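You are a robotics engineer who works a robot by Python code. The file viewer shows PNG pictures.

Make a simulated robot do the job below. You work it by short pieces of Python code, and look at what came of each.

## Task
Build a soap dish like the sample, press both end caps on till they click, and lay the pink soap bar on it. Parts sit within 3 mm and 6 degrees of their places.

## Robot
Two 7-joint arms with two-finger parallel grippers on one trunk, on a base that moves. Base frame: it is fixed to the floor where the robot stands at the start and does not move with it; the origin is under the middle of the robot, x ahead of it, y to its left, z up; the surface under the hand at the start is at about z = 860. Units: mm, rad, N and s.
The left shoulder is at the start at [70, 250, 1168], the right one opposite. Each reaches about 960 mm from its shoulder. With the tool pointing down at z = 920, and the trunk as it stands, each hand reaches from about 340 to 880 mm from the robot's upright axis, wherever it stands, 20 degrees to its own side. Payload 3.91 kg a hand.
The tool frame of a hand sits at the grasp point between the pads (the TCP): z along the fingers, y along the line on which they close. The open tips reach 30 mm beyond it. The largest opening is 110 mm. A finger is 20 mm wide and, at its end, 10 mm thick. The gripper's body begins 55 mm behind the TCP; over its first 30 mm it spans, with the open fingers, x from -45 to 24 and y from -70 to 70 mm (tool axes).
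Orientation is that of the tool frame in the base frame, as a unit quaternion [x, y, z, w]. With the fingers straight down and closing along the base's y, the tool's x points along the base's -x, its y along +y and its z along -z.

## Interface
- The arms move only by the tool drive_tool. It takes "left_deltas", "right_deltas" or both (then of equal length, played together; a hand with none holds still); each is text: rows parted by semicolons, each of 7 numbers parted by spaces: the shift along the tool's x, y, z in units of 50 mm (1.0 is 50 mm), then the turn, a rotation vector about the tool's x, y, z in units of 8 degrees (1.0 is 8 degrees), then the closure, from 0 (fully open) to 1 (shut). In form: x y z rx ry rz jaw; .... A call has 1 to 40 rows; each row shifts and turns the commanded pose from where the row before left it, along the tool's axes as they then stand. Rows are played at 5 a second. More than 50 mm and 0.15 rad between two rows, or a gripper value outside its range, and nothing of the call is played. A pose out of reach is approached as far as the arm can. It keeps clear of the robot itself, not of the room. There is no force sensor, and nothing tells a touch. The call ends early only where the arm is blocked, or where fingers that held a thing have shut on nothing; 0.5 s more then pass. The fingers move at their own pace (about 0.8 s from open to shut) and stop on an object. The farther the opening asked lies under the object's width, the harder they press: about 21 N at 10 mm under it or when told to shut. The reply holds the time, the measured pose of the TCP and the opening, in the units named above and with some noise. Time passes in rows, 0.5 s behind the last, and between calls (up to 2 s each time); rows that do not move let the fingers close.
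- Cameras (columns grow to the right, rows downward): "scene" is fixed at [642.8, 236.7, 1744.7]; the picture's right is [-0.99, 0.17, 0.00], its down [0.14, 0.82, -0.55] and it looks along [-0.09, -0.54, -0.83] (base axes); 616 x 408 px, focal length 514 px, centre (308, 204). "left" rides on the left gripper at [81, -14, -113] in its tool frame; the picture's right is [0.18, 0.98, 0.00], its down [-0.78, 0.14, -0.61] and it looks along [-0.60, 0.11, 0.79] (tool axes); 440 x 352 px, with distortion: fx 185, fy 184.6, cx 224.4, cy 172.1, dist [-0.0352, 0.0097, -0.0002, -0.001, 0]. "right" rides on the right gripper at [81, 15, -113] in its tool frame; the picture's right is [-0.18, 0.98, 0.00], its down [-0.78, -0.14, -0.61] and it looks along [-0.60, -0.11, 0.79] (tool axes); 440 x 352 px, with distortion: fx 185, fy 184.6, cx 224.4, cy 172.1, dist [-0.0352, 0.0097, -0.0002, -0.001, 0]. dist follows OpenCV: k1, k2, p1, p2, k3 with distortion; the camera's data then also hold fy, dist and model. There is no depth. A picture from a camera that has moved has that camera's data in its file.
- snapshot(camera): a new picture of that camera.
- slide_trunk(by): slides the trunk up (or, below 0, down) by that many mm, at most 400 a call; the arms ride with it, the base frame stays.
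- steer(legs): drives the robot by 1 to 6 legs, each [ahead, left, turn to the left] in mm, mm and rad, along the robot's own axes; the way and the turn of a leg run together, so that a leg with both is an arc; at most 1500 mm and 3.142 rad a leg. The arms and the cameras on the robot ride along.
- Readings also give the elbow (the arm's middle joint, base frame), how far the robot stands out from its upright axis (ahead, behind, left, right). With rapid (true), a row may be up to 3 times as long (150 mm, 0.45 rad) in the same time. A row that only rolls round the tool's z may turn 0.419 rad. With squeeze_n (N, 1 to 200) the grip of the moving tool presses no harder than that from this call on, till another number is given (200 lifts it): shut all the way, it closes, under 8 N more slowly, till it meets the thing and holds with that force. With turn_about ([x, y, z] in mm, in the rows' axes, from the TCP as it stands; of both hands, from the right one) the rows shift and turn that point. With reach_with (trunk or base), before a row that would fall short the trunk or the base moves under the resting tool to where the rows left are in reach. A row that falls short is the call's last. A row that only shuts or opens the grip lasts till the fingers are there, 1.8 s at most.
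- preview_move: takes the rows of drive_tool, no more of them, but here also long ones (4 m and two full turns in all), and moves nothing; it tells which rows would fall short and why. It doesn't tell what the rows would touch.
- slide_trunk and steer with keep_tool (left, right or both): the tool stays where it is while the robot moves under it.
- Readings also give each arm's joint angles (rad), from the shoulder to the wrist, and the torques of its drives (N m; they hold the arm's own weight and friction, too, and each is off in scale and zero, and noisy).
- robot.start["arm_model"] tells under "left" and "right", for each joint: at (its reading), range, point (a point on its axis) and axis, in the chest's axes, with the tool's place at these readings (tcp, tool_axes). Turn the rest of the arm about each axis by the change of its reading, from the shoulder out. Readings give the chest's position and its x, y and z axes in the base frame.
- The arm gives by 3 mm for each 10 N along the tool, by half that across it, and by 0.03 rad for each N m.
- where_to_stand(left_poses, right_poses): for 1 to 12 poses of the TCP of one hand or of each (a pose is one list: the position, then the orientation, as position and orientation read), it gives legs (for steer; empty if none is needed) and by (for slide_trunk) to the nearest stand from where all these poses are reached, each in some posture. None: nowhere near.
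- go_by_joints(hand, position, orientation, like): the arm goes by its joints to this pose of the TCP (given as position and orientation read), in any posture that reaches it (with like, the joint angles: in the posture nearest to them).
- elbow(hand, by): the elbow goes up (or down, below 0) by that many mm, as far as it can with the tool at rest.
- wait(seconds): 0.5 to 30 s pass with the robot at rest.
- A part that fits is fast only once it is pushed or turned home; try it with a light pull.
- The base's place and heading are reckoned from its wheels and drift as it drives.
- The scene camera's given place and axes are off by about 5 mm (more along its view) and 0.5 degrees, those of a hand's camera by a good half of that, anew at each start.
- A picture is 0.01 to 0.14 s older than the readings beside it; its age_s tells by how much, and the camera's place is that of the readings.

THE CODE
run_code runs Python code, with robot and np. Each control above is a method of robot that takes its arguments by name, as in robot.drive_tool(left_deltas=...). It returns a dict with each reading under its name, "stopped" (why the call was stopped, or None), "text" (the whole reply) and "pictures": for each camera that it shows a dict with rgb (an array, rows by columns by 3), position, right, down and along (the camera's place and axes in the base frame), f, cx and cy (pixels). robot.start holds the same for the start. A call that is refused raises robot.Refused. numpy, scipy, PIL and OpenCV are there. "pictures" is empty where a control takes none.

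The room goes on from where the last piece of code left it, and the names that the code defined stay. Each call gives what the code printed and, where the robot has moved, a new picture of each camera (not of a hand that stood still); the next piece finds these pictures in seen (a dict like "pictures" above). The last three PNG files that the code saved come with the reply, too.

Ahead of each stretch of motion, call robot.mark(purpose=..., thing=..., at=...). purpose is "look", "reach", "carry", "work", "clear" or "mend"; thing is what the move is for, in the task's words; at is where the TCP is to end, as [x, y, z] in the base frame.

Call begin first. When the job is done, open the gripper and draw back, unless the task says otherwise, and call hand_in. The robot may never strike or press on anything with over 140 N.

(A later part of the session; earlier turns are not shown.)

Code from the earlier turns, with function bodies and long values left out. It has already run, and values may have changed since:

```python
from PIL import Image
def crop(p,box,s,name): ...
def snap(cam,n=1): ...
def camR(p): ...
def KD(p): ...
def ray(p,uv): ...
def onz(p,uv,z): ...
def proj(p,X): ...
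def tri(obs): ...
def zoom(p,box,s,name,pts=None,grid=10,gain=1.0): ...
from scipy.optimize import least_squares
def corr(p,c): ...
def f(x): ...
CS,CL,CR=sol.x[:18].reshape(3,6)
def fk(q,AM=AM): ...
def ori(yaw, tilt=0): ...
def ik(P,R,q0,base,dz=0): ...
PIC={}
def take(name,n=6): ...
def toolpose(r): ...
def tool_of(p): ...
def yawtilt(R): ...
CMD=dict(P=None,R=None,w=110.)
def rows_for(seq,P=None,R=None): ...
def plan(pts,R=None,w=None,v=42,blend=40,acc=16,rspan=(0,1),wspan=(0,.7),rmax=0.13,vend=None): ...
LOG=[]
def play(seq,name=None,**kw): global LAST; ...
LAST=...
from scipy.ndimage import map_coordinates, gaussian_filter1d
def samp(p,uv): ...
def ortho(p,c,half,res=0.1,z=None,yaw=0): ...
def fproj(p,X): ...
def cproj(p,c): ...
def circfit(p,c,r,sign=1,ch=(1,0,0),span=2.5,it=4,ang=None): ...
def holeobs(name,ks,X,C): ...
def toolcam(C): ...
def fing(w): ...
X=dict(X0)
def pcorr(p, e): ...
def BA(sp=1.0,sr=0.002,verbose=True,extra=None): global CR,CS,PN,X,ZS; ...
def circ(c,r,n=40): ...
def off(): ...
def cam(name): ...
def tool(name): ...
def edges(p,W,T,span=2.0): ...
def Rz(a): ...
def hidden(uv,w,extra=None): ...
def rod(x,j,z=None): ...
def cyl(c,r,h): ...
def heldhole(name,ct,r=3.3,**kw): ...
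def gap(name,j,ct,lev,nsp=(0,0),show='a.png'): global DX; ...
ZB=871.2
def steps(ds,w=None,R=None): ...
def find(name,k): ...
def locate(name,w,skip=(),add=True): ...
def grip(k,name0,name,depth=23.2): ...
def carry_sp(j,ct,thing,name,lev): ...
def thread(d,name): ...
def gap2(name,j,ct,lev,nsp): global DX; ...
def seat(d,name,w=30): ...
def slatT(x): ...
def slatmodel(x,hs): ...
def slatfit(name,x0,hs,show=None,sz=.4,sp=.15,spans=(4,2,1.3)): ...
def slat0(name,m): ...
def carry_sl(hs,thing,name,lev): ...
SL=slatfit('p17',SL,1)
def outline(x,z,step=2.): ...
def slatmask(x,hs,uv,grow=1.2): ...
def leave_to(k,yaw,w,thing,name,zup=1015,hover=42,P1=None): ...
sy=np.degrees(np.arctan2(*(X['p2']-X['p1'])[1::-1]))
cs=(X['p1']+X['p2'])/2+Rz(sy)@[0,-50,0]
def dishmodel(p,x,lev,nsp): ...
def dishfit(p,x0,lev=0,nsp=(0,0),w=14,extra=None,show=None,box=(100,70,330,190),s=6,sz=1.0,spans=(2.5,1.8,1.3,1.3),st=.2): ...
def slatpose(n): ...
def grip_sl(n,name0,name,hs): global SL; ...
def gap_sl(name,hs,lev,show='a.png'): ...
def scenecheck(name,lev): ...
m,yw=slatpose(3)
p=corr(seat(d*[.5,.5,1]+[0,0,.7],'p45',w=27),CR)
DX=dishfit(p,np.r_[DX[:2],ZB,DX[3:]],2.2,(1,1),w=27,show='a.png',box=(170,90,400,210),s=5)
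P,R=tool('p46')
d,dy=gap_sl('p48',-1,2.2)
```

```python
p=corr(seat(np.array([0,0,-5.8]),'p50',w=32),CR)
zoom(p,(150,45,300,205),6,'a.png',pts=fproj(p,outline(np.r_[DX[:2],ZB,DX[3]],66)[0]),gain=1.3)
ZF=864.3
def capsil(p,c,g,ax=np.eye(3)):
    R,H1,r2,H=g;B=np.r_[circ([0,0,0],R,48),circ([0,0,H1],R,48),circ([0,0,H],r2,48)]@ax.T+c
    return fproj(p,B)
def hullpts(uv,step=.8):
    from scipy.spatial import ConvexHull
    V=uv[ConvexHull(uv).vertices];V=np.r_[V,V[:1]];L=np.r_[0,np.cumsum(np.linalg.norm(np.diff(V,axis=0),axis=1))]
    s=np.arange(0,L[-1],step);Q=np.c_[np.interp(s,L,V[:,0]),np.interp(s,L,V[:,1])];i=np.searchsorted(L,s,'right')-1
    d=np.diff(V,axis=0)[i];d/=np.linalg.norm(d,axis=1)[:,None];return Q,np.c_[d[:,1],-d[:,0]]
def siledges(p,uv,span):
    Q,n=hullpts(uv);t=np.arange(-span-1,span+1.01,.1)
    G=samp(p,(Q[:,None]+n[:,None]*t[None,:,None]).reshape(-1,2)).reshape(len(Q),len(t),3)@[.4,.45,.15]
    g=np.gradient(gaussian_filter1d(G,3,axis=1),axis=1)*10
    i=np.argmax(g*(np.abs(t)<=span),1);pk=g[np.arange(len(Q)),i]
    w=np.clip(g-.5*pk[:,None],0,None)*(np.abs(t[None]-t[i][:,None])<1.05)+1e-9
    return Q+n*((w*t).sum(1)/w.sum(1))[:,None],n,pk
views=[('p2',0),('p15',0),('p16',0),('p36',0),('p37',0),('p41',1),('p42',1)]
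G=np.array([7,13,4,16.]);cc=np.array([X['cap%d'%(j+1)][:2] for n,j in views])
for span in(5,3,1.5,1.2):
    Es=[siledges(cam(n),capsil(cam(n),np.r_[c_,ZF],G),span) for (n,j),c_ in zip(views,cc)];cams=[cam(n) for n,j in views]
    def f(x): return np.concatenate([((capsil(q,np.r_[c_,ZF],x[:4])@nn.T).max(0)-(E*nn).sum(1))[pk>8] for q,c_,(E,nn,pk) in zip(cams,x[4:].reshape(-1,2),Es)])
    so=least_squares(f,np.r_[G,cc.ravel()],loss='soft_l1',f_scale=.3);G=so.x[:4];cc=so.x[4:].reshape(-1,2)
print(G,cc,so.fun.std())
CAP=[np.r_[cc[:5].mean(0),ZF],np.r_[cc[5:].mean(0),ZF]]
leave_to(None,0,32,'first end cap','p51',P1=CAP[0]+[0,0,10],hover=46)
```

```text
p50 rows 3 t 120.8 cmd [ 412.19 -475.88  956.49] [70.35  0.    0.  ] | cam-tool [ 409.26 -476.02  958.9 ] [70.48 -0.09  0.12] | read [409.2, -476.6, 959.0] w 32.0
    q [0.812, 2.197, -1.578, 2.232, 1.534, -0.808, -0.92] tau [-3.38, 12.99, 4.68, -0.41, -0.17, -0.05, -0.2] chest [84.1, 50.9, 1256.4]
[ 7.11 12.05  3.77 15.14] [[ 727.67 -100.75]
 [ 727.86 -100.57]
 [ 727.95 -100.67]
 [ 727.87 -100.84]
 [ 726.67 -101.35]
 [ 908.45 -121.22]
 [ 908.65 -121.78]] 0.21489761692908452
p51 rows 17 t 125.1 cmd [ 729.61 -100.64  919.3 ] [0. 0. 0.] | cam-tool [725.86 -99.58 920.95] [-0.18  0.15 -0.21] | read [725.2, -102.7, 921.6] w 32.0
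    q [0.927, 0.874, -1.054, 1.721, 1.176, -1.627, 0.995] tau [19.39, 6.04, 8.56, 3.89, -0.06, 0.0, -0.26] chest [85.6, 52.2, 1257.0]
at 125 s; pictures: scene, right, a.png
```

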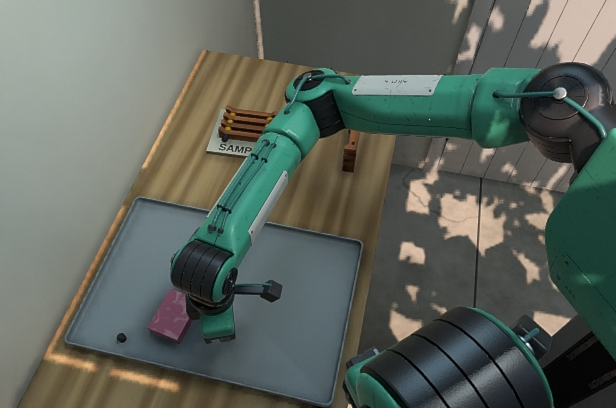

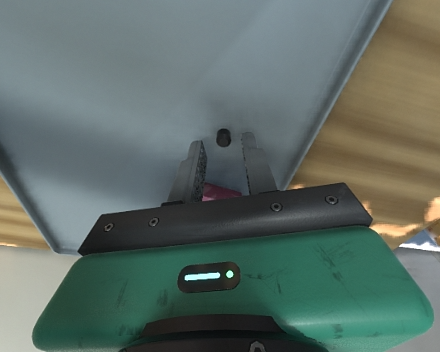

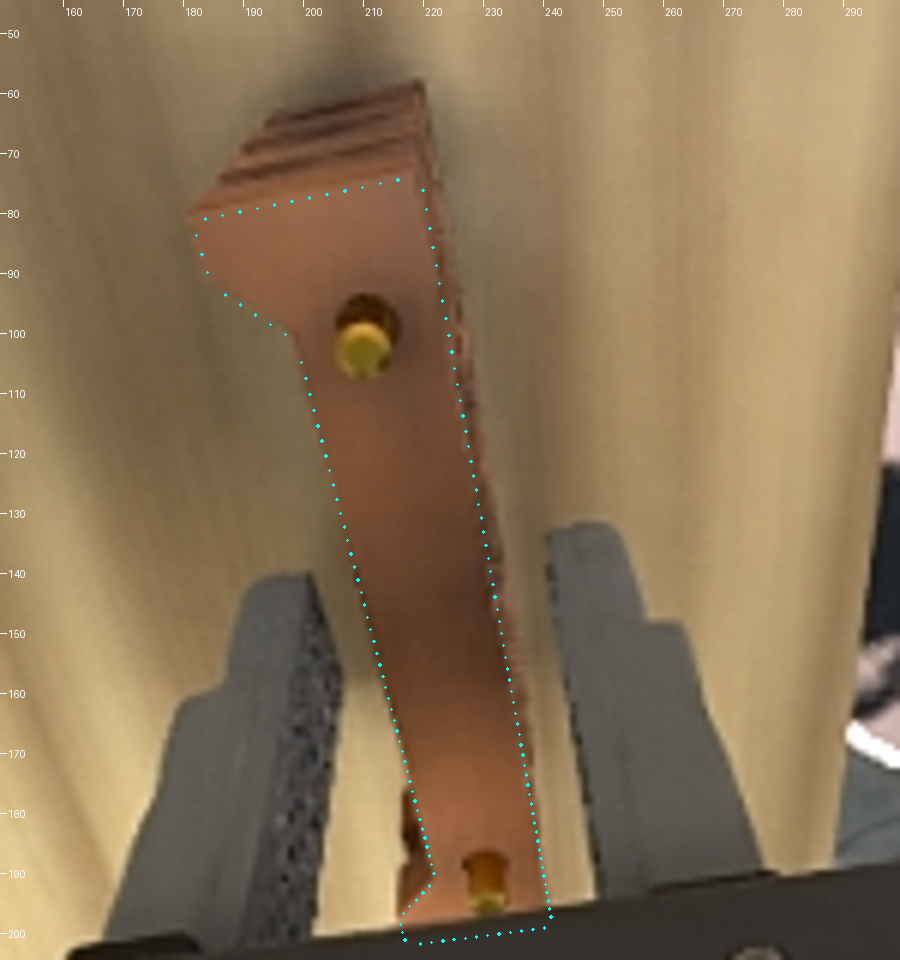

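```python
def capfit(p,c,spans=(3,1.5,1.2),held=False):
    c=np.array(c,float);ax=np.diag([1,1,-1.]) if held else np.eye(3)
    for span in spans:
        E,nn,pk=siledges(p,capsil(p,c,G,ax),span);ok=pk>6
        if held: ok&=np.abs(nn[:,1])>.6
        so=least_squares(lambda x:((capsil(p,np.r_[x,c[2]],G,ax)@nn.T).max(0)-(E*nn).sum(1))[ok],c[:2],loss='soft_l1',f_scale=.3);c[:2]=so.x
    print('cap',c,'n',ok.sum(),'res',so.fun.mean().round(2),so.fun.std().round(2));return c,so.fun.std()
def tcam(name): p=toolcam(CR);p['avg']=PIC[name]['avg'];p['rgb']=PIC[name]['rgb'];return p
def grip_cap(j,n0,n1):
    c,e=capfit(cam(n0),CAP[j]);assert e<.4;P,R=tool(n0)
    seq=plan([CMD['P']+c+[0,0,33.2]-P],acc=9);seq.append((seq[-1][0],seq[-1][1],0))
    play(seq,n1,squeeze_n=200);P,R=tool(n1)
    z=np.mean([P[2],CMD['P'][2]+.7,LAST['right_position'][2]-1.1])-ZF
    cb,e=capfit(tcam(n1),[0,0,z],held=True)
    zoom(tcam(n1),(200,120,250,175),12,'b.png',pts=hullpts(capsil(tcam(n1),cb,G,np.diag([1,1,-1.])),2)[0],gain=1.8)
    assert 12<LAST['right_gripper_width']<15
    return cb
def gap_cap(name,j,cb,nsp):
    global DX
    p=corr(PIC[name],CR);x0=DX.copy();x0[2]=ZB
    DX=dishfit(p,x0,3.3,nsp,extra=[cyl(cb,7,-15)],show='a.png',box=(100,80,280,190) if j else (190,70,370,180),s=7,sz=1.5)
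    P,R=tool_of(PIC[name]);d=rod(DX,j)-(P+R@cb);print('tip - cap bottom',d);return d
cb=grip_cap(0,'p51','p52')
DX[:4]=[409.7,-475.2,ZB,-19.6]
carry_sp(1,cb-[0,0,9],'first end cap','p53',3.3)
capfit(tcam('p53'),cb,held=True)
d=gap_cap('p53',1,cb,(0,0))
```

```text
cap [727.98 -99.92 864.3 ] n 69 res 0.06 0.14
p52 rows 4 t 126.5 cmd [ 731.72 -100.98  895.85] [0. 0. 0.] | cam-tool [ 727.87 -100.56  898.02] [-0.18  0.24 -0.26] | read [728.6, -102.1, 899.1] w 13.3
    q [0.918, 0.866, -1.091, 1.686, 1.162, -1.578, 0.983] tau [19.24, 6.71, 7.92, 3.93, -0.09, -0.04, -0.24] chest [85.7, 52.2, 1257.1]
cap [ 1.14  0.23 33.23] n 38 res 0.1 0.38
p53 rows 17 t 130.5 cmd [ 427.86 -434.35  985.73] [-19.6   0.    0. ] | cam-tool [ 424.68 -434.77  990.93] [-19.67   0.19   0.01] | read [425.5, -435.8, 991.4] w 13.2
    q [0.801, 2.197, -1.44, 2.323, 1.546, -0.904, 0.768] tau [-2.75, 11.61, 5.47, -0.25, -0.02, -0.11, -0.29] chest [84.7, 51.1, 1257.0]
cap [ 1.15  0.39 33.23] n 38 res -0.11 0.36
dish [ 409.26 -475.25  871.76  -19.46    2.92   -0.05   -0.07   -0.09    0.     73.51] res [(0, 3, 0.02), (1, 3, -0.3), (4, 58, -0.02), (5, 28, 0.13), (6, 18, -0.1), (7, 4, 0.43), (8, 58, -0.08), (9, 12, -0.12)]
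tip - cap bottom [ 0.34  0.37 -9.95]
at 131 s; pictures: scene, right, b.png, a.png
```

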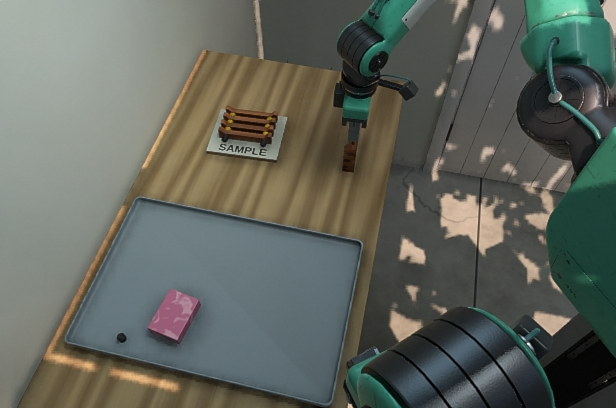

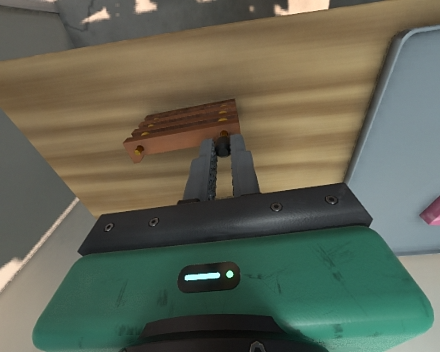

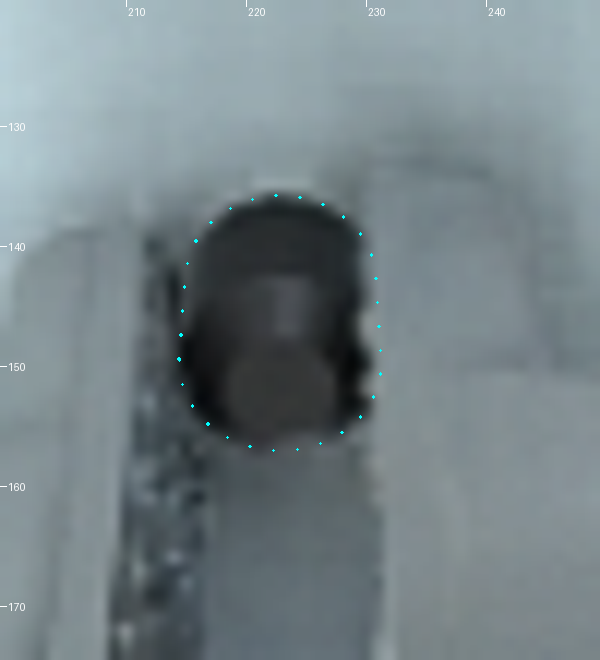

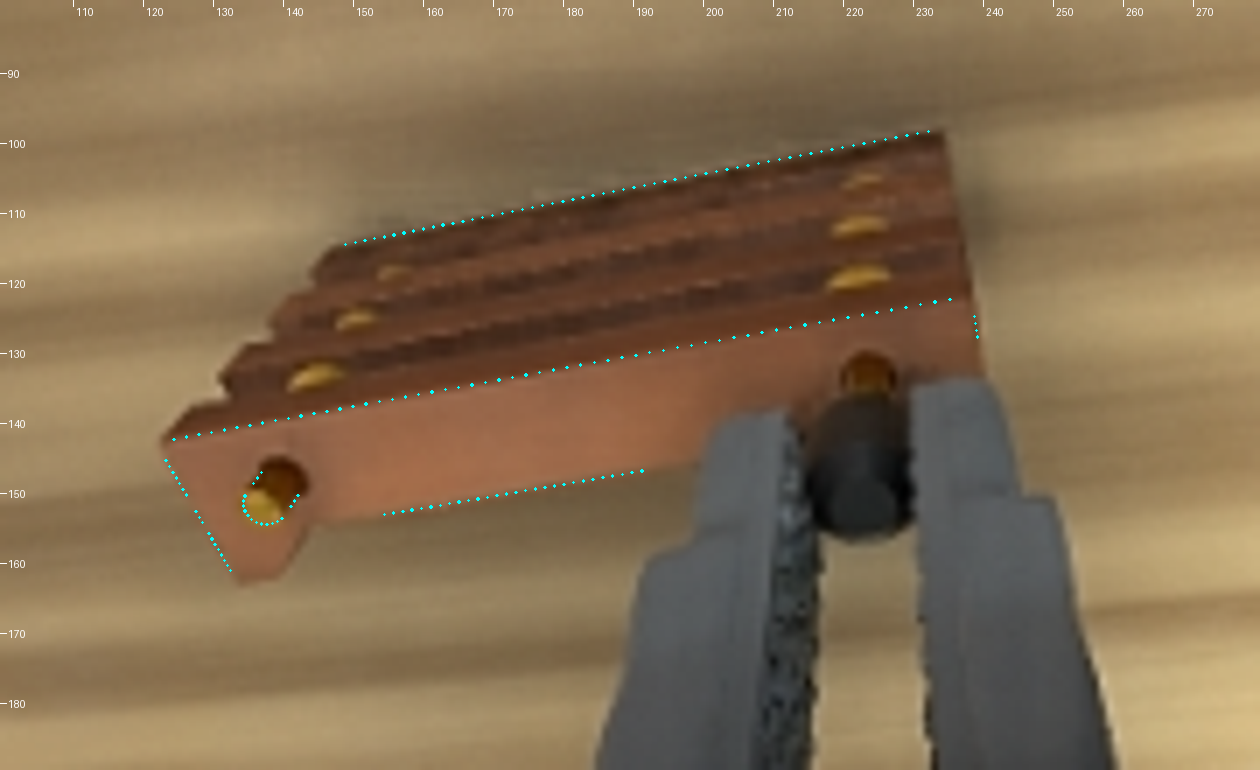

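```python
cb[1]=0.05
play(steps([[.1,.45,-3],[0,0,-2.5]]),'p54')
d=gap_cap('p54',1,cb,(0,0))
```

```text
p54 rows 2 t 131.3 cmd [ 427.96 -433.9   980.23] [-19.6   0.    0. ] | cam-tool [ 425.85 -434.77  983.39] [-19.75   0.22  -0.01] | read [425.1, -435.4, 985.2] w 13.2
    q [0.796, 2.183, -1.45, 2.318, 1.529, -0.892, 0.782] tau [-3.54, 11.99, 4.33, -0.36, -0.18, 0.06, -0.29] chest [85.0, 51.1, 1257.0]
dish [ 409.39 -475.76  871.03  -19.53    2.94   -0.09   -0.14   -0.13    0.01   73.52] res [(0, 3, 0.1), (1, 3, -0.2), (4, 58, -0.01), (5, 29, 0.12), (6, 14, -0.0), (7, 2, 0.26), (8, 58, -0.11), (9, 12, -0.21)]
tip - cap bottom [-0.57  0.   -3.14]
at 131 s; pictures: scene, right, a.png
```

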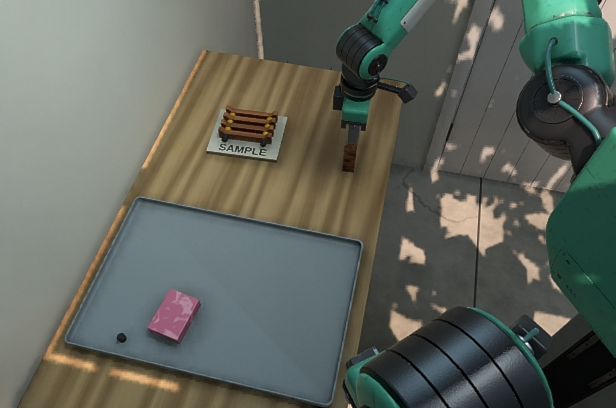

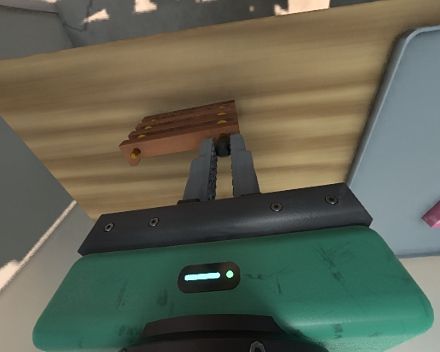

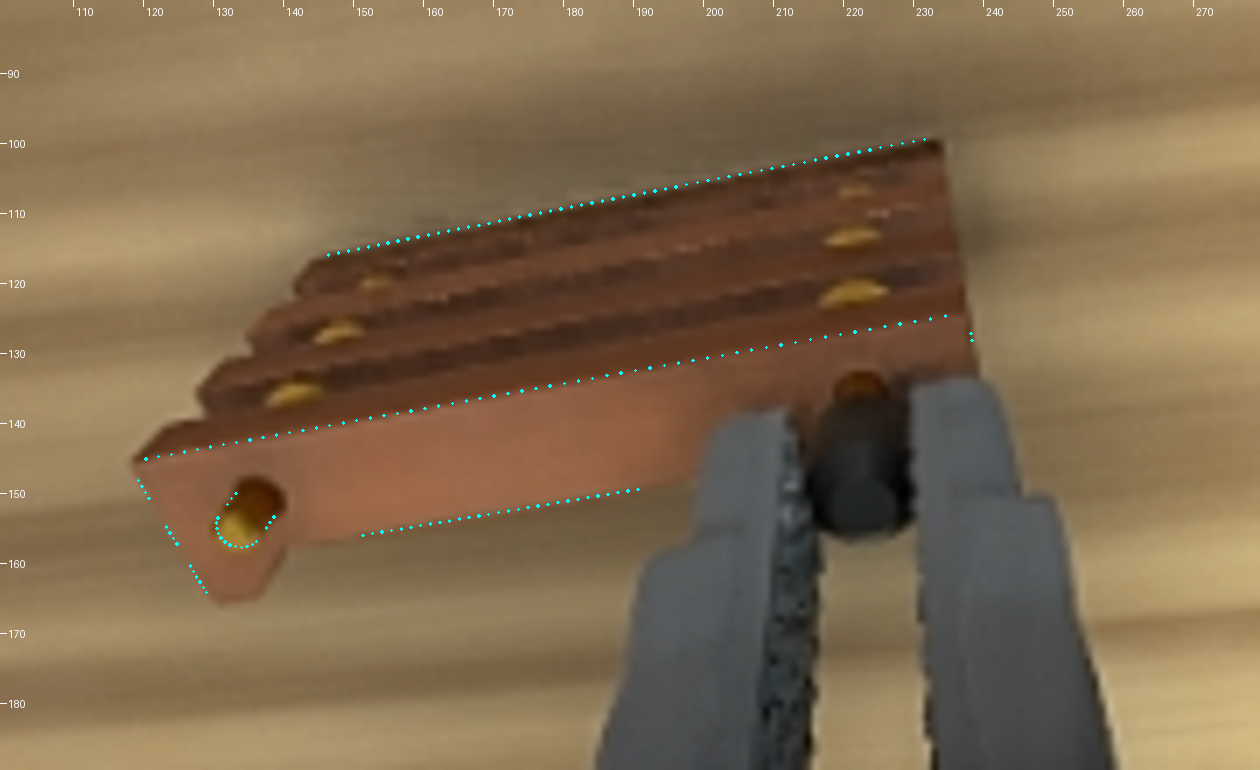

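```python
def force(t0):
    q=np.array(LAST['right_joint angles']);J=np.array([(fk(q+1e-4*np.eye(7)[i])[0]-fk(q)[0])/1e-4/1000 for i in range(7)])
    w=np.array([1,1,1,1,3,3,3.]);F=np.linalg.lstsq(J*w[:,None],(np.array(LAST['right_joint torques'])-t0)*w,rcond=None)[0]
    return np.array(LAST['chest axes']).T@F
TAU0=np.mean([LOG[-1][5]['right_joint torques'],LOG[-2][5]['right_joint torques']],0)
def capstate(name,j,nsp):
    c,e=capfit(tcam(name),cb,held=True);d=gap_cap(name,j,cb,nsp)
    print('cap bottom over slat (no slip)',round(10-d[2],2),'slip',round((cb[0]-c[0])/.58,2),'force',force(TAU0),'give',LOG[-1][3]-CMD['P'])
robot.mark(purpose='work',thing='first end cap',at=[425,-434,970])
play(steps([[-.55,0,-2],[0,0,-2.5],[0,0,-2.5],[0,0,-3],[0,0,-3]]),'p55')
capstate('p55',1,(0,2))
```

```text
p55 rows 5 t 132.6 cmd [ 427.41 -433.9   967.23] [-19.6   0.    0. ] | cam-tool [ 425.54 -432.81  971.81] [-19.66   0.06   0.03] | read [425.2, -434.3, 973.6] w 13.2
    q [0.785, 2.161, -1.473, 2.311, 1.494, -0.869, 0.805] tau [-3.56, 10.34, 3.15, 1.26, -0.02, 0.25, -0.25] chest [84.3, 51.6, 1257.2]
cap [ 1.2   0.3  33.23] n 38 res 0.11 0.4
dish [ 409.87 -474.38  870.05  -19.58    2.94   -0.15   -0.2    -0.13    0.09   73.53] res [(0, 3, -0.16), (1, 3, -0.16), (4, 27, -0.02), (5, 22, 0.21), (6, 15, 0.08), (8, 58, -0.2), (9, 12, -0.17)]
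tip - cap bottom [ 0.16 -0.57  7.47]
cap bottom over slat (no slip) 2.53 slip -0.1 force [-0.12  2.08 -5.4 ] give [-1.87  1.09  4.59]
at 133 s; pictures: scene, right, a.png
```

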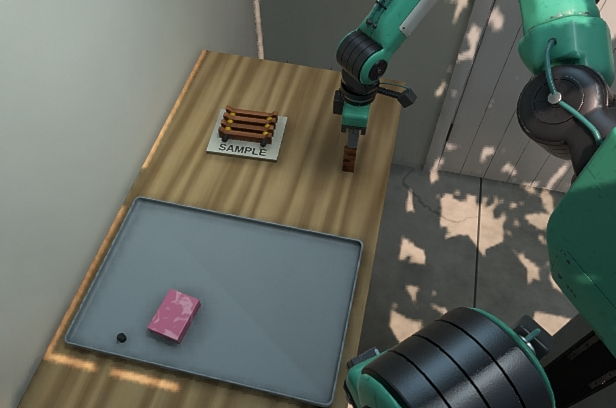

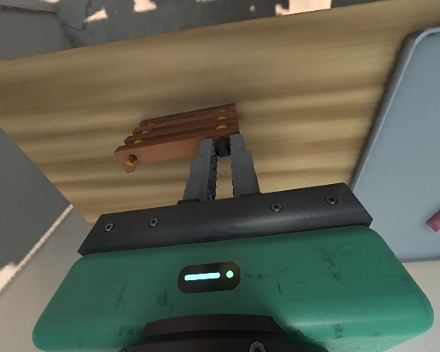

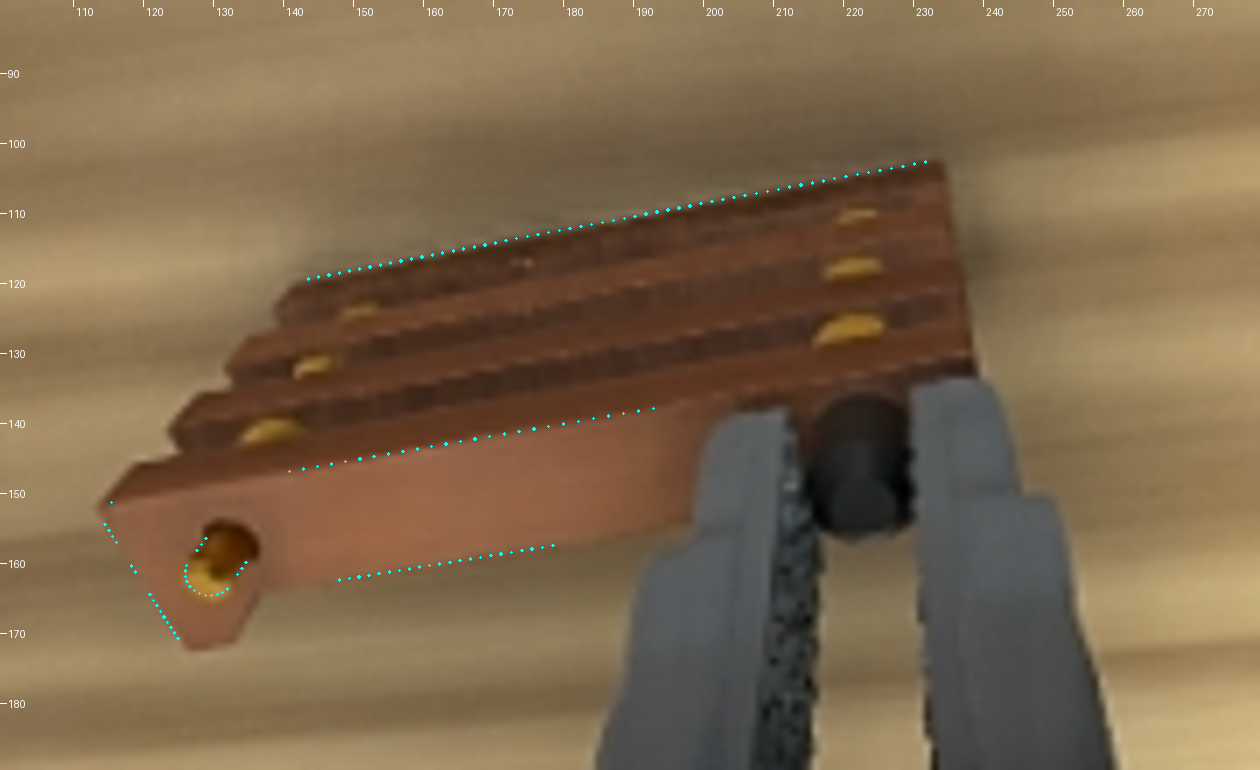

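```python
play(steps([[0,-.15,-2],[0,0,-2],[0,0,-1.5]]),'p56')
capstate('p56',1,(0,2))
```

```text
p56 rows 3 t 133.7 cmd [ 427.41 -434.05  961.73] [-19.6   0.    0. ] | cam-tool [ 425.5  -433.78  971.06] [-19.68   0.07   0.16] | read [424.0, -434.2, 971.9] w 13.3
    q [0.785, 2.159, -1.48, 2.307, 1.494, -0.859, 0.801] tau [-5.12, 9.68, 0.54, -0.72, -0.3, -0.18, -0.25] chest [83.0, 51.8, 1257.8]
cap [ 0.81  0.23 33.23] n 38 res 0.15 0.41
dish [ 410.02 -475.66  870.57  -19.55    2.96   -0.15   -0.11   -0.06    0.09   73.53] res [(0, 3, 0.23), (1, 3, -0.09), (4, 27, -0.02), (5, 18, 0.15), (6, 13, 0.09), (8, 58, -0.06), (9, 12, -0.2)]
tip - cap bottom [ 0.32 -0.95  8.73]
cap bottom over slat (no slip) 1.27 slip 0.57 force [ -0.84  -1.5  -14.54] give [-1.91  0.27  9.34]
at 134 s; pictures: scene, a.png
```

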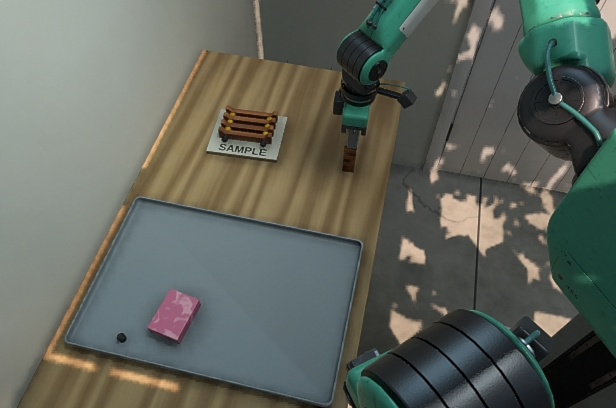

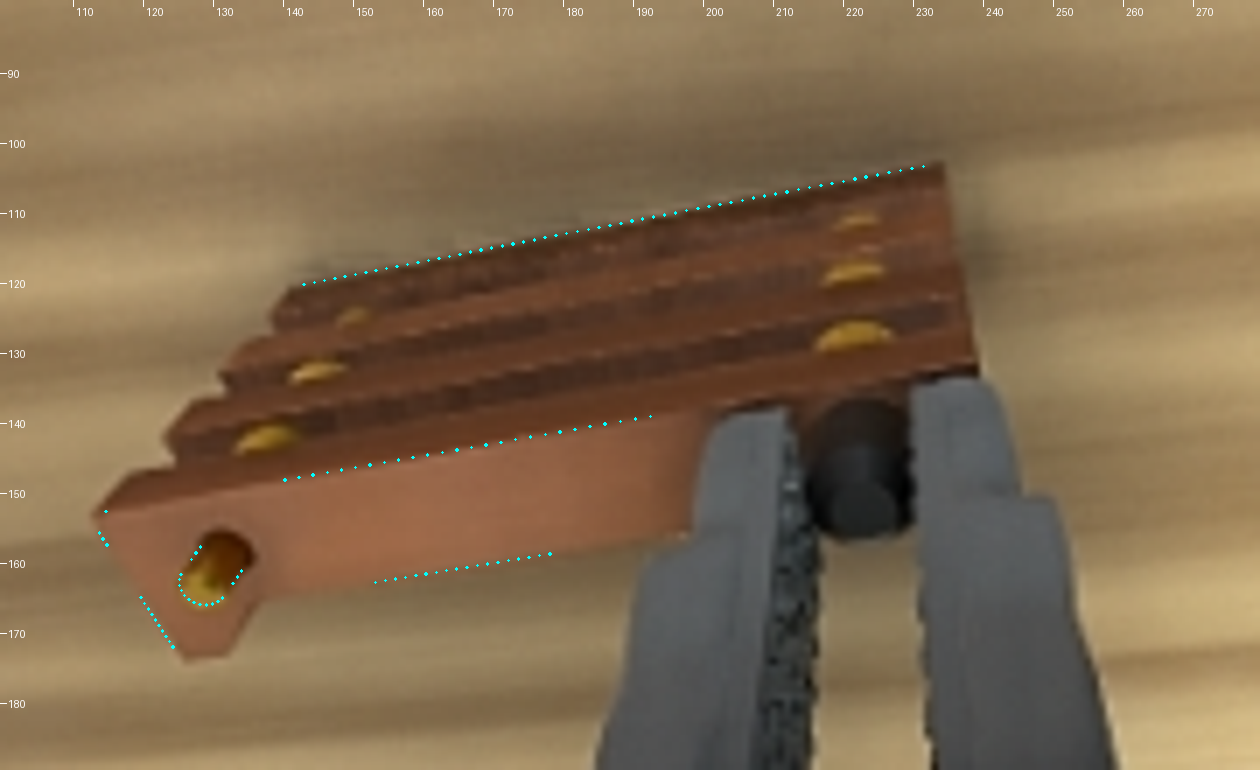

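```python
play(steps([[0,-.2,-2],[0,0,-2]]),'p57')
capstate('p57',1,(0,2))
Image.fromarray(np.hstack([zoom(PIC[n],(205,120,240,165),12,None,gain=2) for n in ['p55','p56','p57']])).save('b.png')
```

```text
p57 rows 2 t 134.3 cmd [ 427.41 -434.25  957.73] [-19.6   0.    0. ] | cam-tool [ 425.45 -434.16  965.97] [-19.61   0.1   -0.05] | read [424.9, -434.5, 967.2] w 13.9
    q [0.78, 2.147, -1.485, 2.302, 1.48, -0.855, 0.812] tau [-4.28, 9.05, 1.16, 0.06, -0.34, 0.27, -0.24] chest [82.6, 51.6, 1257.8]
cap [-1.44 -0.29 33.23] n 39 res -0.15 0.3
dish [ 409.8  -475.33  870.33  -19.51    2.91   -0.13   -0.15   -0.1    -0.02   73.51] res [(0, 3, -0.02), (1, 3, -0.22), (4, 27, -0.02), (5, 22, 0.2), (6, 12, -0.01), (8, 58, -0.11), (9, 12, 0.08)]
tip - cap bottom [ 0.17 -0.11 13.58]
cap bottom over slat (no slip) -3.58 slip 4.44 force [  0.91   0.12 -14.05] give [-1.96  0.09  8.25]
at 134 s; pictures: scene, right, a.png, b.png
```

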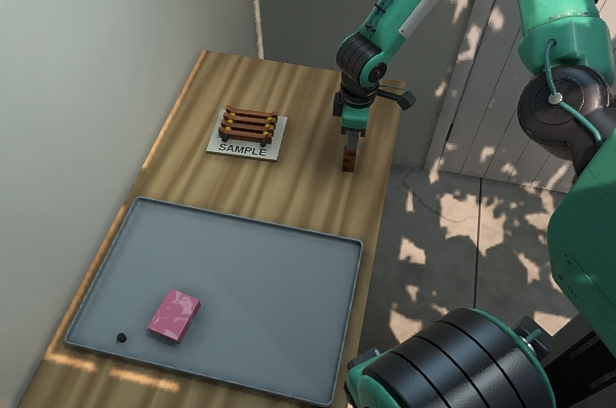

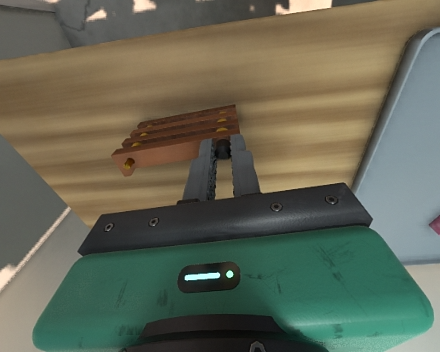

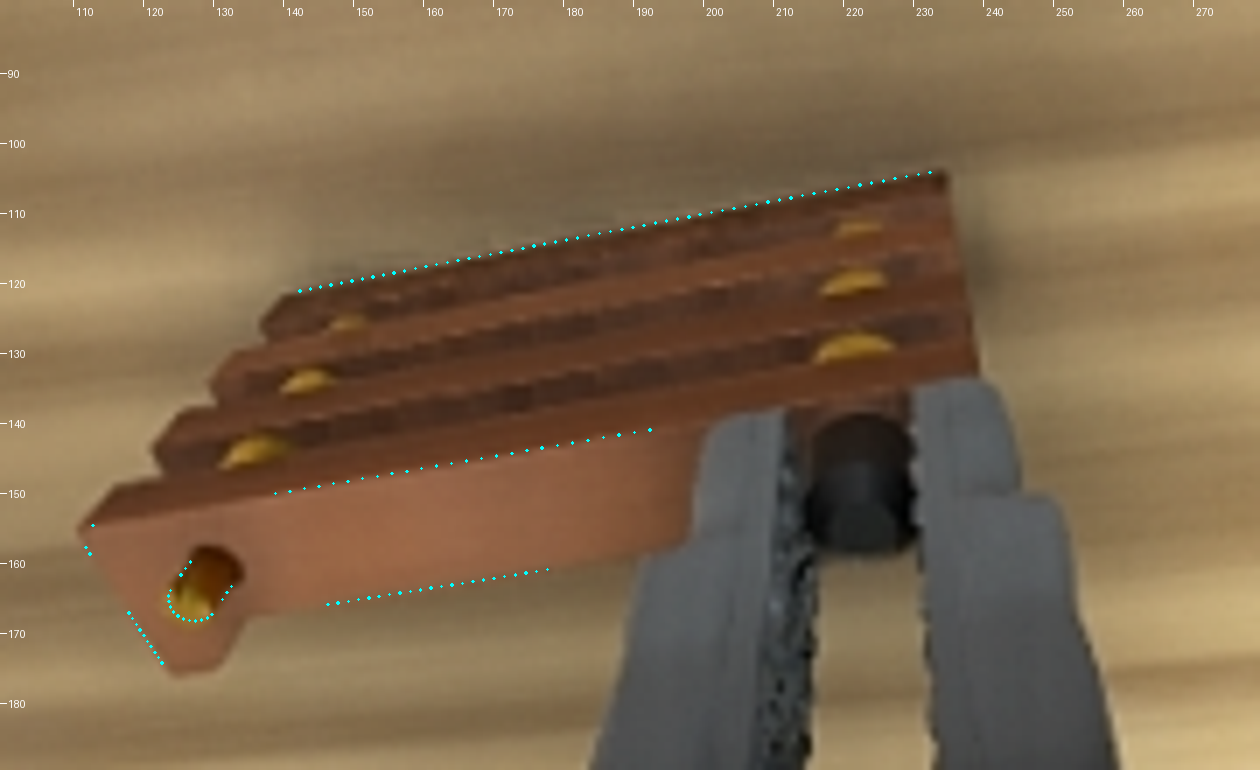

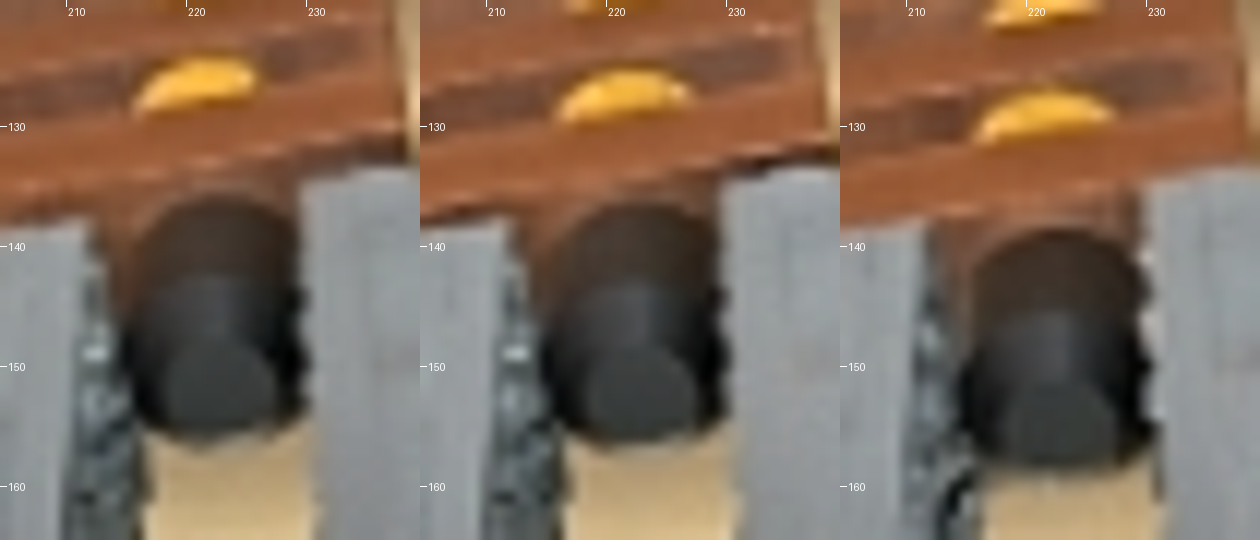

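```python
P=CMD['P'].copy();R=CMD['R']
seq=[(P+[0,0,7.5],R,0),(P+[0,0,7.5],R,22),(P+[-.3,.1,17],R,22),(P+[-.8,.3,29],R,22)]
play(seq,'p58')
def capheight(name,j,nsp,w,show='a.png'):
    global DX
    p=corr(PIC[name],CR);x0=DX.copy();x0[2]=ZB;P,R=tool_of(PIC[name])
    DX=dishfit(p,x0,3.3,nsp,w=w,sz=1.5)
    x=np.array([0,1.]);pos=lambda x:rod(DX,j,66)+Rz(DX[3])@[0,x[0],x[1]]
    for span in(2.5,1.5,1.2):
        E,nn,pk=siledges(p,capsil(p,pos(x),G),span);ok=(pk>6)&~hidden(E,w)
        if ok.sum()<8: print('cap hidden');break
        so=least_squares(lambda x:((capsil(p,pos(x),G)@nn.T).max(0)-(E*nn).sum(1))[ok],x,loss='soft_l1',f_scale=.3);x=so.x
    print('cap',j,'side, height over slat',x,'n',ok.sum(),'top from tips',rod(DX,j,81)-(P+R@[0,0,30]))
    u,v=fproj(p,pos(x))[0].astype(int)
    if show: zoom(p,(u-30,v-25,u+30,v+30),12,show,pts=hullpts(capsil(p,pos(x),G),2)[0],gain=1.6)
    return rod(DX,j,81)-(P+R@[0,0,30])
d=capheight('p58',1,(0,2),22)
```

```text
p58 rows 4 t 135.9 cmd [ 426.61 -433.95  986.73] [-19.6   0.    0. ] | cam-tool [ 423.86 -434.81  989.76] [-19.67   0.16   0.05] | read [424.4, -435.5, 991.1] w 21.9
    q [0.801, 2.201, -1.44, 2.328, 1.546, -0.902, 0.77] tau [-2.73, 12.03, 4.86, 0.21, -0.11, 0.02, -0.29] chest [84.4, 49.4, 1256.0]
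dish [ 409.03 -476.4   871.15  -19.56    2.94   -0.09   -0.11   -0.12    0.01   73.5 ] res [(0, 3, 0.18), (1, 3, -0.19), (4, 34, -0.01), (5, 25, 0.16), (6, 16, -0.07), (7, 3, 0.35), (8, 58, -0.15), (9, 12, -0.13)]
cap 1 side, height over slat [0.22 0.64] n 71 top from tips [-0.04 -0.19 -7.61]
at 136 s; pictures: scene, right, a.png
```

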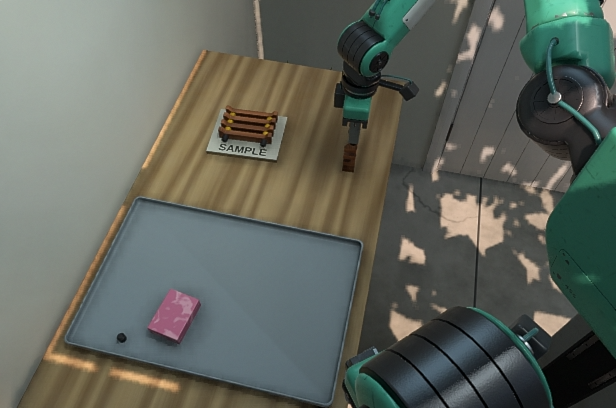

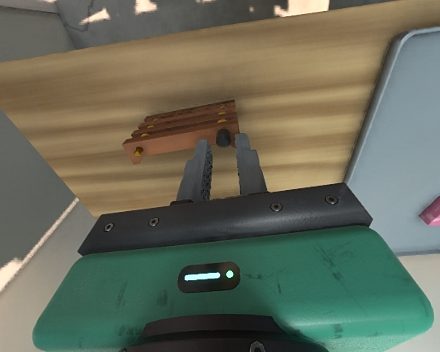

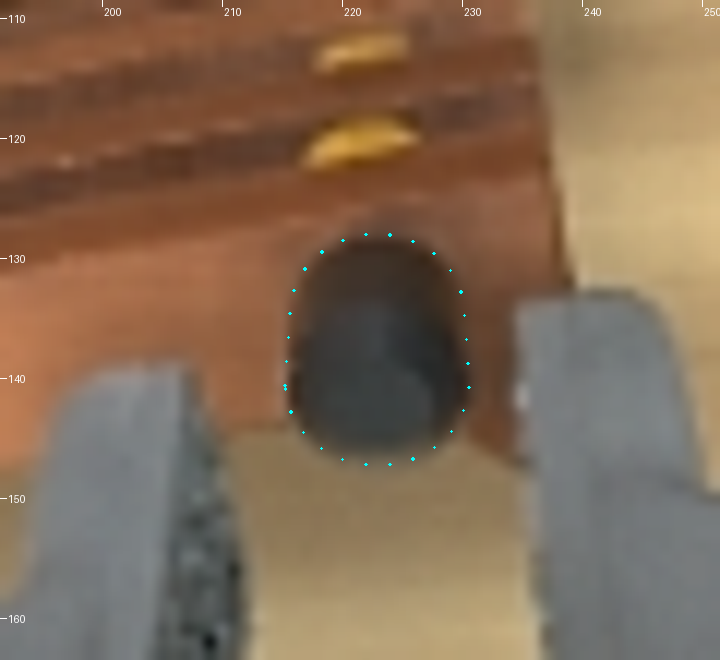

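```python
P=CMD['P'].copy();R=CMD['R']
seq=[(P,R,0)]+[(P+[-.2,-.15,-z],R,0) for z in(4,7.5,11,14,17,20)]
play(seq,'p59')
def pressstate(name,j,nsp):
    global DX
    p=corr(PIC[name],CR);x0=DX.copy();x0[2]=ZB;P,R=tool_of(PIC[name])
    DX=dishfit(p,x0,3.3,nsp,w=0,sz=1.5,show='a.png',box=(100,80,280,190) if j else (190,70,370,180),s=6)
    print('tips over slat',P+R@[0,0,30]-rod(DX,j,66),'force',force(TAU0),'give',P-CMD['P'])
pressstate('p59',1,(0,2))
```

```text
p59 rows 7 t 137.9 cmd [ 426.41 -434.1   966.73] [-19.6   0.    0. ] | cam-tool [ 423.54 -432.41  982.81] [-19.68  -0.53  -0.24] | read [423.6, -433.1, 984.0] w 0.0
    q [0.791, 2.182, -1.457, 2.318, 1.51, -0.878, 0.794] tau [-7.6, 3.5, -3.75, 1.89, 0.37, 0.12, -0.27] chest [81.6, 53.3, 1257.8]
dish [ 409.27 -475.45  870.46  -19.29    2.95   -0.08   -0.23   -0.19   -0.02   73.51] res [(0, 3, 0.27), (1, 3, -0.15), (4, 34, 0.01), (5, 36, 0.12), (6, 15, -0.04), (7, 1, 0.36), (8, 58, -0.26), (9, 12, -0.1)]
tips over slat [-0.05  1.3  16.35] force [ -0.93   3.54 -34.21] give [-2.87  1.69 16.09]
at 138 s; pictures: scene, right, a.png
```

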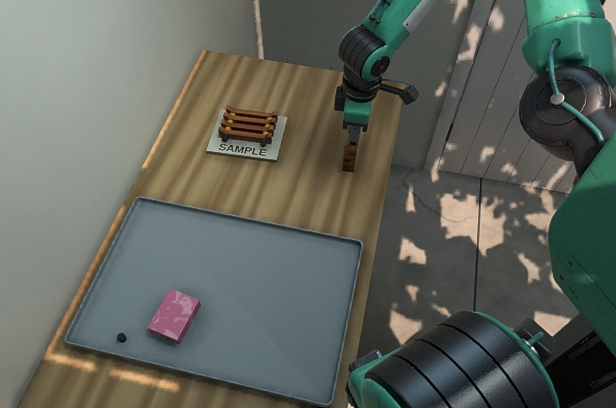

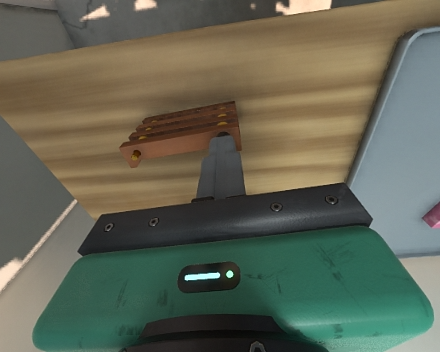

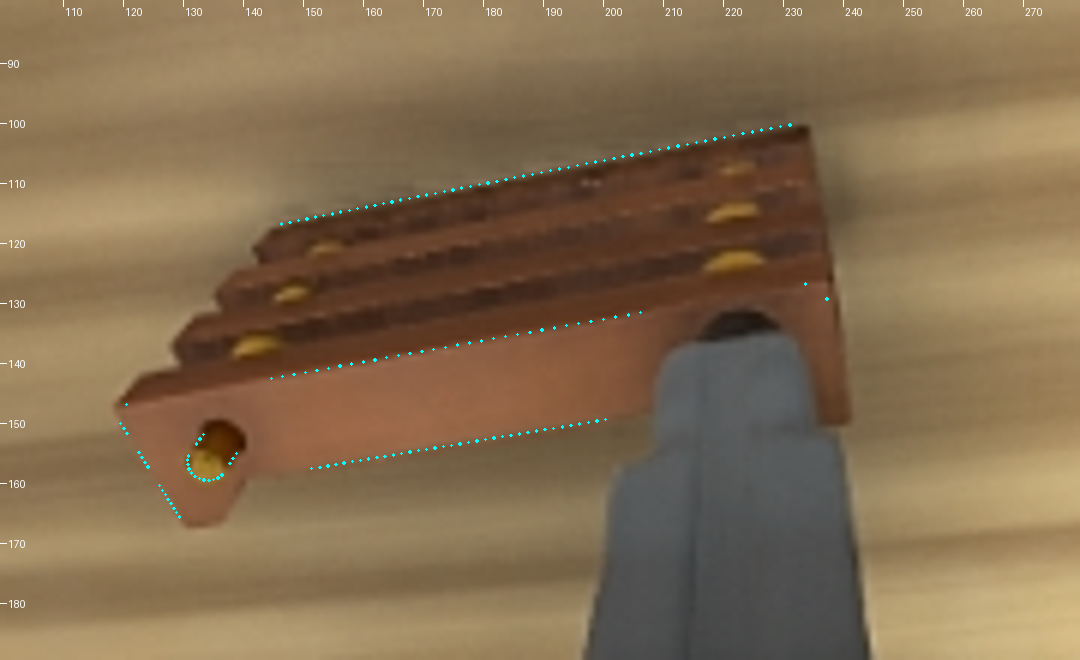

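```python
# sample frame: origin on the near rod's axis at the outer face of the last slat; u along the rod, v along the slats (away from the robot), z up
def sfit(name,show):
    p=corr(PIC[name],CR)
    def fr(x): u=Rz(x[3])[:,0];v=-Rz(x[3])[:,1];return np.c_[u,v,[0,0,1]]
    def mod(x):
        W=[];T=[]
        for i in range(4):
            for uu in(-22*i+x[5],-22*i-12-x[5]):
                for vv in np.arange(8,80,3.): W.append([uu,vv,9]);T.append([0,1,0])
            for uu in np.arange(-10,-1.9,1.):
                W.append([uu-22*i,-16,-9]);T.append([1,0,0]);W.append([uu-22*i,-16,17]);T.append([1,0,0])
        return np.array(W)@fr(x).T+x[:3],np.array(T,float)@fr(x).T
    sil=lambda x:capsil(p,x[:3]+fr(x)[:,0]*x[4],G,fr(x)[:,[1,2,0]])
    x=np.r_[cs+Rz(sy)@[24.3,13.5,9],sy,.5,0];z0=x[2]
    for span in(3,2,1.3,1.3):
        W,T=mod(x);E,n,pk=edges(p,W,T,span);ok=~hidden(fproj(p,W),20)&(pk>6)
        E2,n2,pk2=siledges(p,sil(x),span);du=fproj(p,x[:3]+fr(x)[:,0])[0]-fproj(p,x[:3])[0];ok2=(pk2>15)&(n2@du/np.linalg.norm(du)>-.1)
        f=lambda x:np.r_[((fproj(p,mod(x)[0])-E)*n).sum(1)[ok],((sil(x)@n2.T).max(0)-(E2*n2).sum(1))[ok2],(x[2]-z0)*.5]
        so=least_squares(f,x,loss='soft_l1',f_scale=.3);x=so.x
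    print(name,x,ok.sum(),ok2.sum(),so.fun.std().round(2))
    u,v=fproj(p,x[:3])[0].astype(int)
    return zoom(p,(u-30,v-35,u+30,v+35),7,None,pts=np.r_[fproj(p,mod(x)[0])[ok],hullpts(sil(x),2)[0]],gain=1.3)
Image.fromarray(np.hstack([sfit(n,1) for n in ['p1','p17','p48']])).save('a.png')
```

```text
p1 [ 604.4  -522.17  881.94   70.78   -0.02   -0.11] 264 26 0.22
p17 [ 606.56 -525.07  876.11   70.54    2.08    0.61] 177 62 0.54
p48 [ 604.02 -521.16  881.14   70.72    0.05   -0.29] 249 34 0.32
at 138 s; pictures: a.png
```

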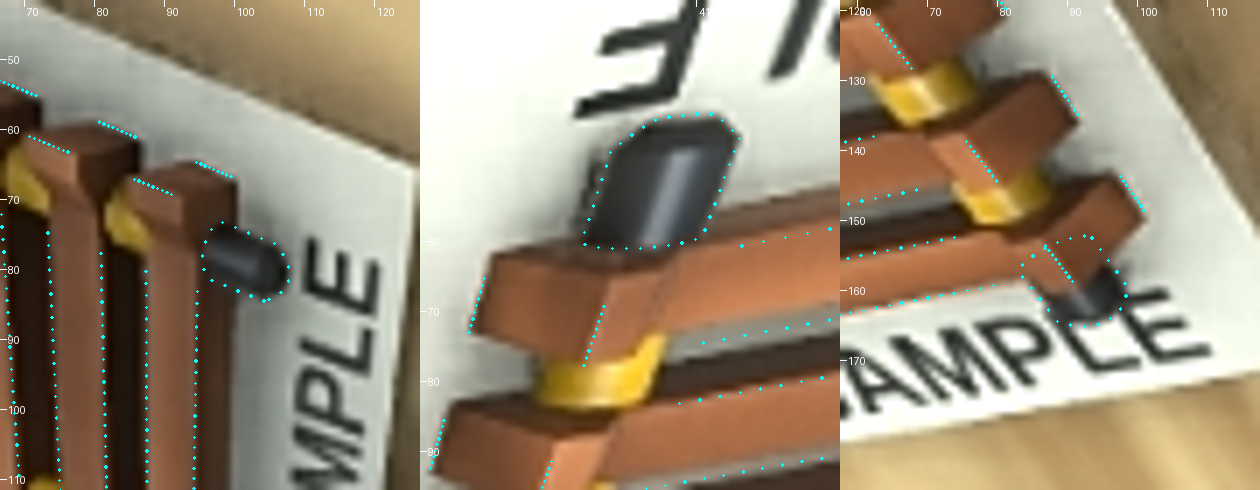

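```python
cs=np.array([604.2,-521.7,881.2])-Rz(sy)@[24.3,13.5,9]
Image.fromarray(np.hstack([sfit(n,1) for n in ['p17','p33','p34']])).save('b.png')
play(steps([[0,-.3,-3],[0,-.2,-3],[0,-.1,-2]]),'p60')
pressstate('p60',1,(0,2))
```

```text
p17 [ 606.66 -525.21  875.93   70.52    2.16    0.64] 178 62 0.54
p33 [ 603.02 -521.92  880.86   70.68   -0.13   -0.3 ] 243 34 0.35
p34 [ 603.26 -521.83  881.91   70.72   -0.01   -0.28] 219 37 0.35
p60 rows 3 t 138.7 cmd [ 426.41 -434.7   958.73] [-19.6   0.    0. ] | cam-tool [ 423.41 -433.35  981.2 ] [-19.74  -0.68  -0.49] | read [423.4, -432.8, 983.9] w 0.0
    q [0.787, 2.178, -1.459, 2.316, 1.504, -0.874, 0.798] tau [-9.95, -0.03, -8.02, 2.64, 0.57, 0.33, -0.27] chest [81.6, 55.3, 1257.2]
dish [ 408.82 -475.83  870.16  -19.34    2.93   -0.13   -0.26   -0.22   -0.05   73.5 ] res [(0, 3, 0.26), (1, 3, -0.07), (4, 34, -0.0), (5, 35, 0.17), (6, 16, -0.05), (7, 1, 0.76), (8, 58, -0.31), (9, 12, -0.05)]
tips over slat [ 0.27  0.6  15.04] force [ -1.15   4.7  -50.56] give [-3.    1.34 22.48]
at 139 s; pictures: scene, b.png, a.png
```

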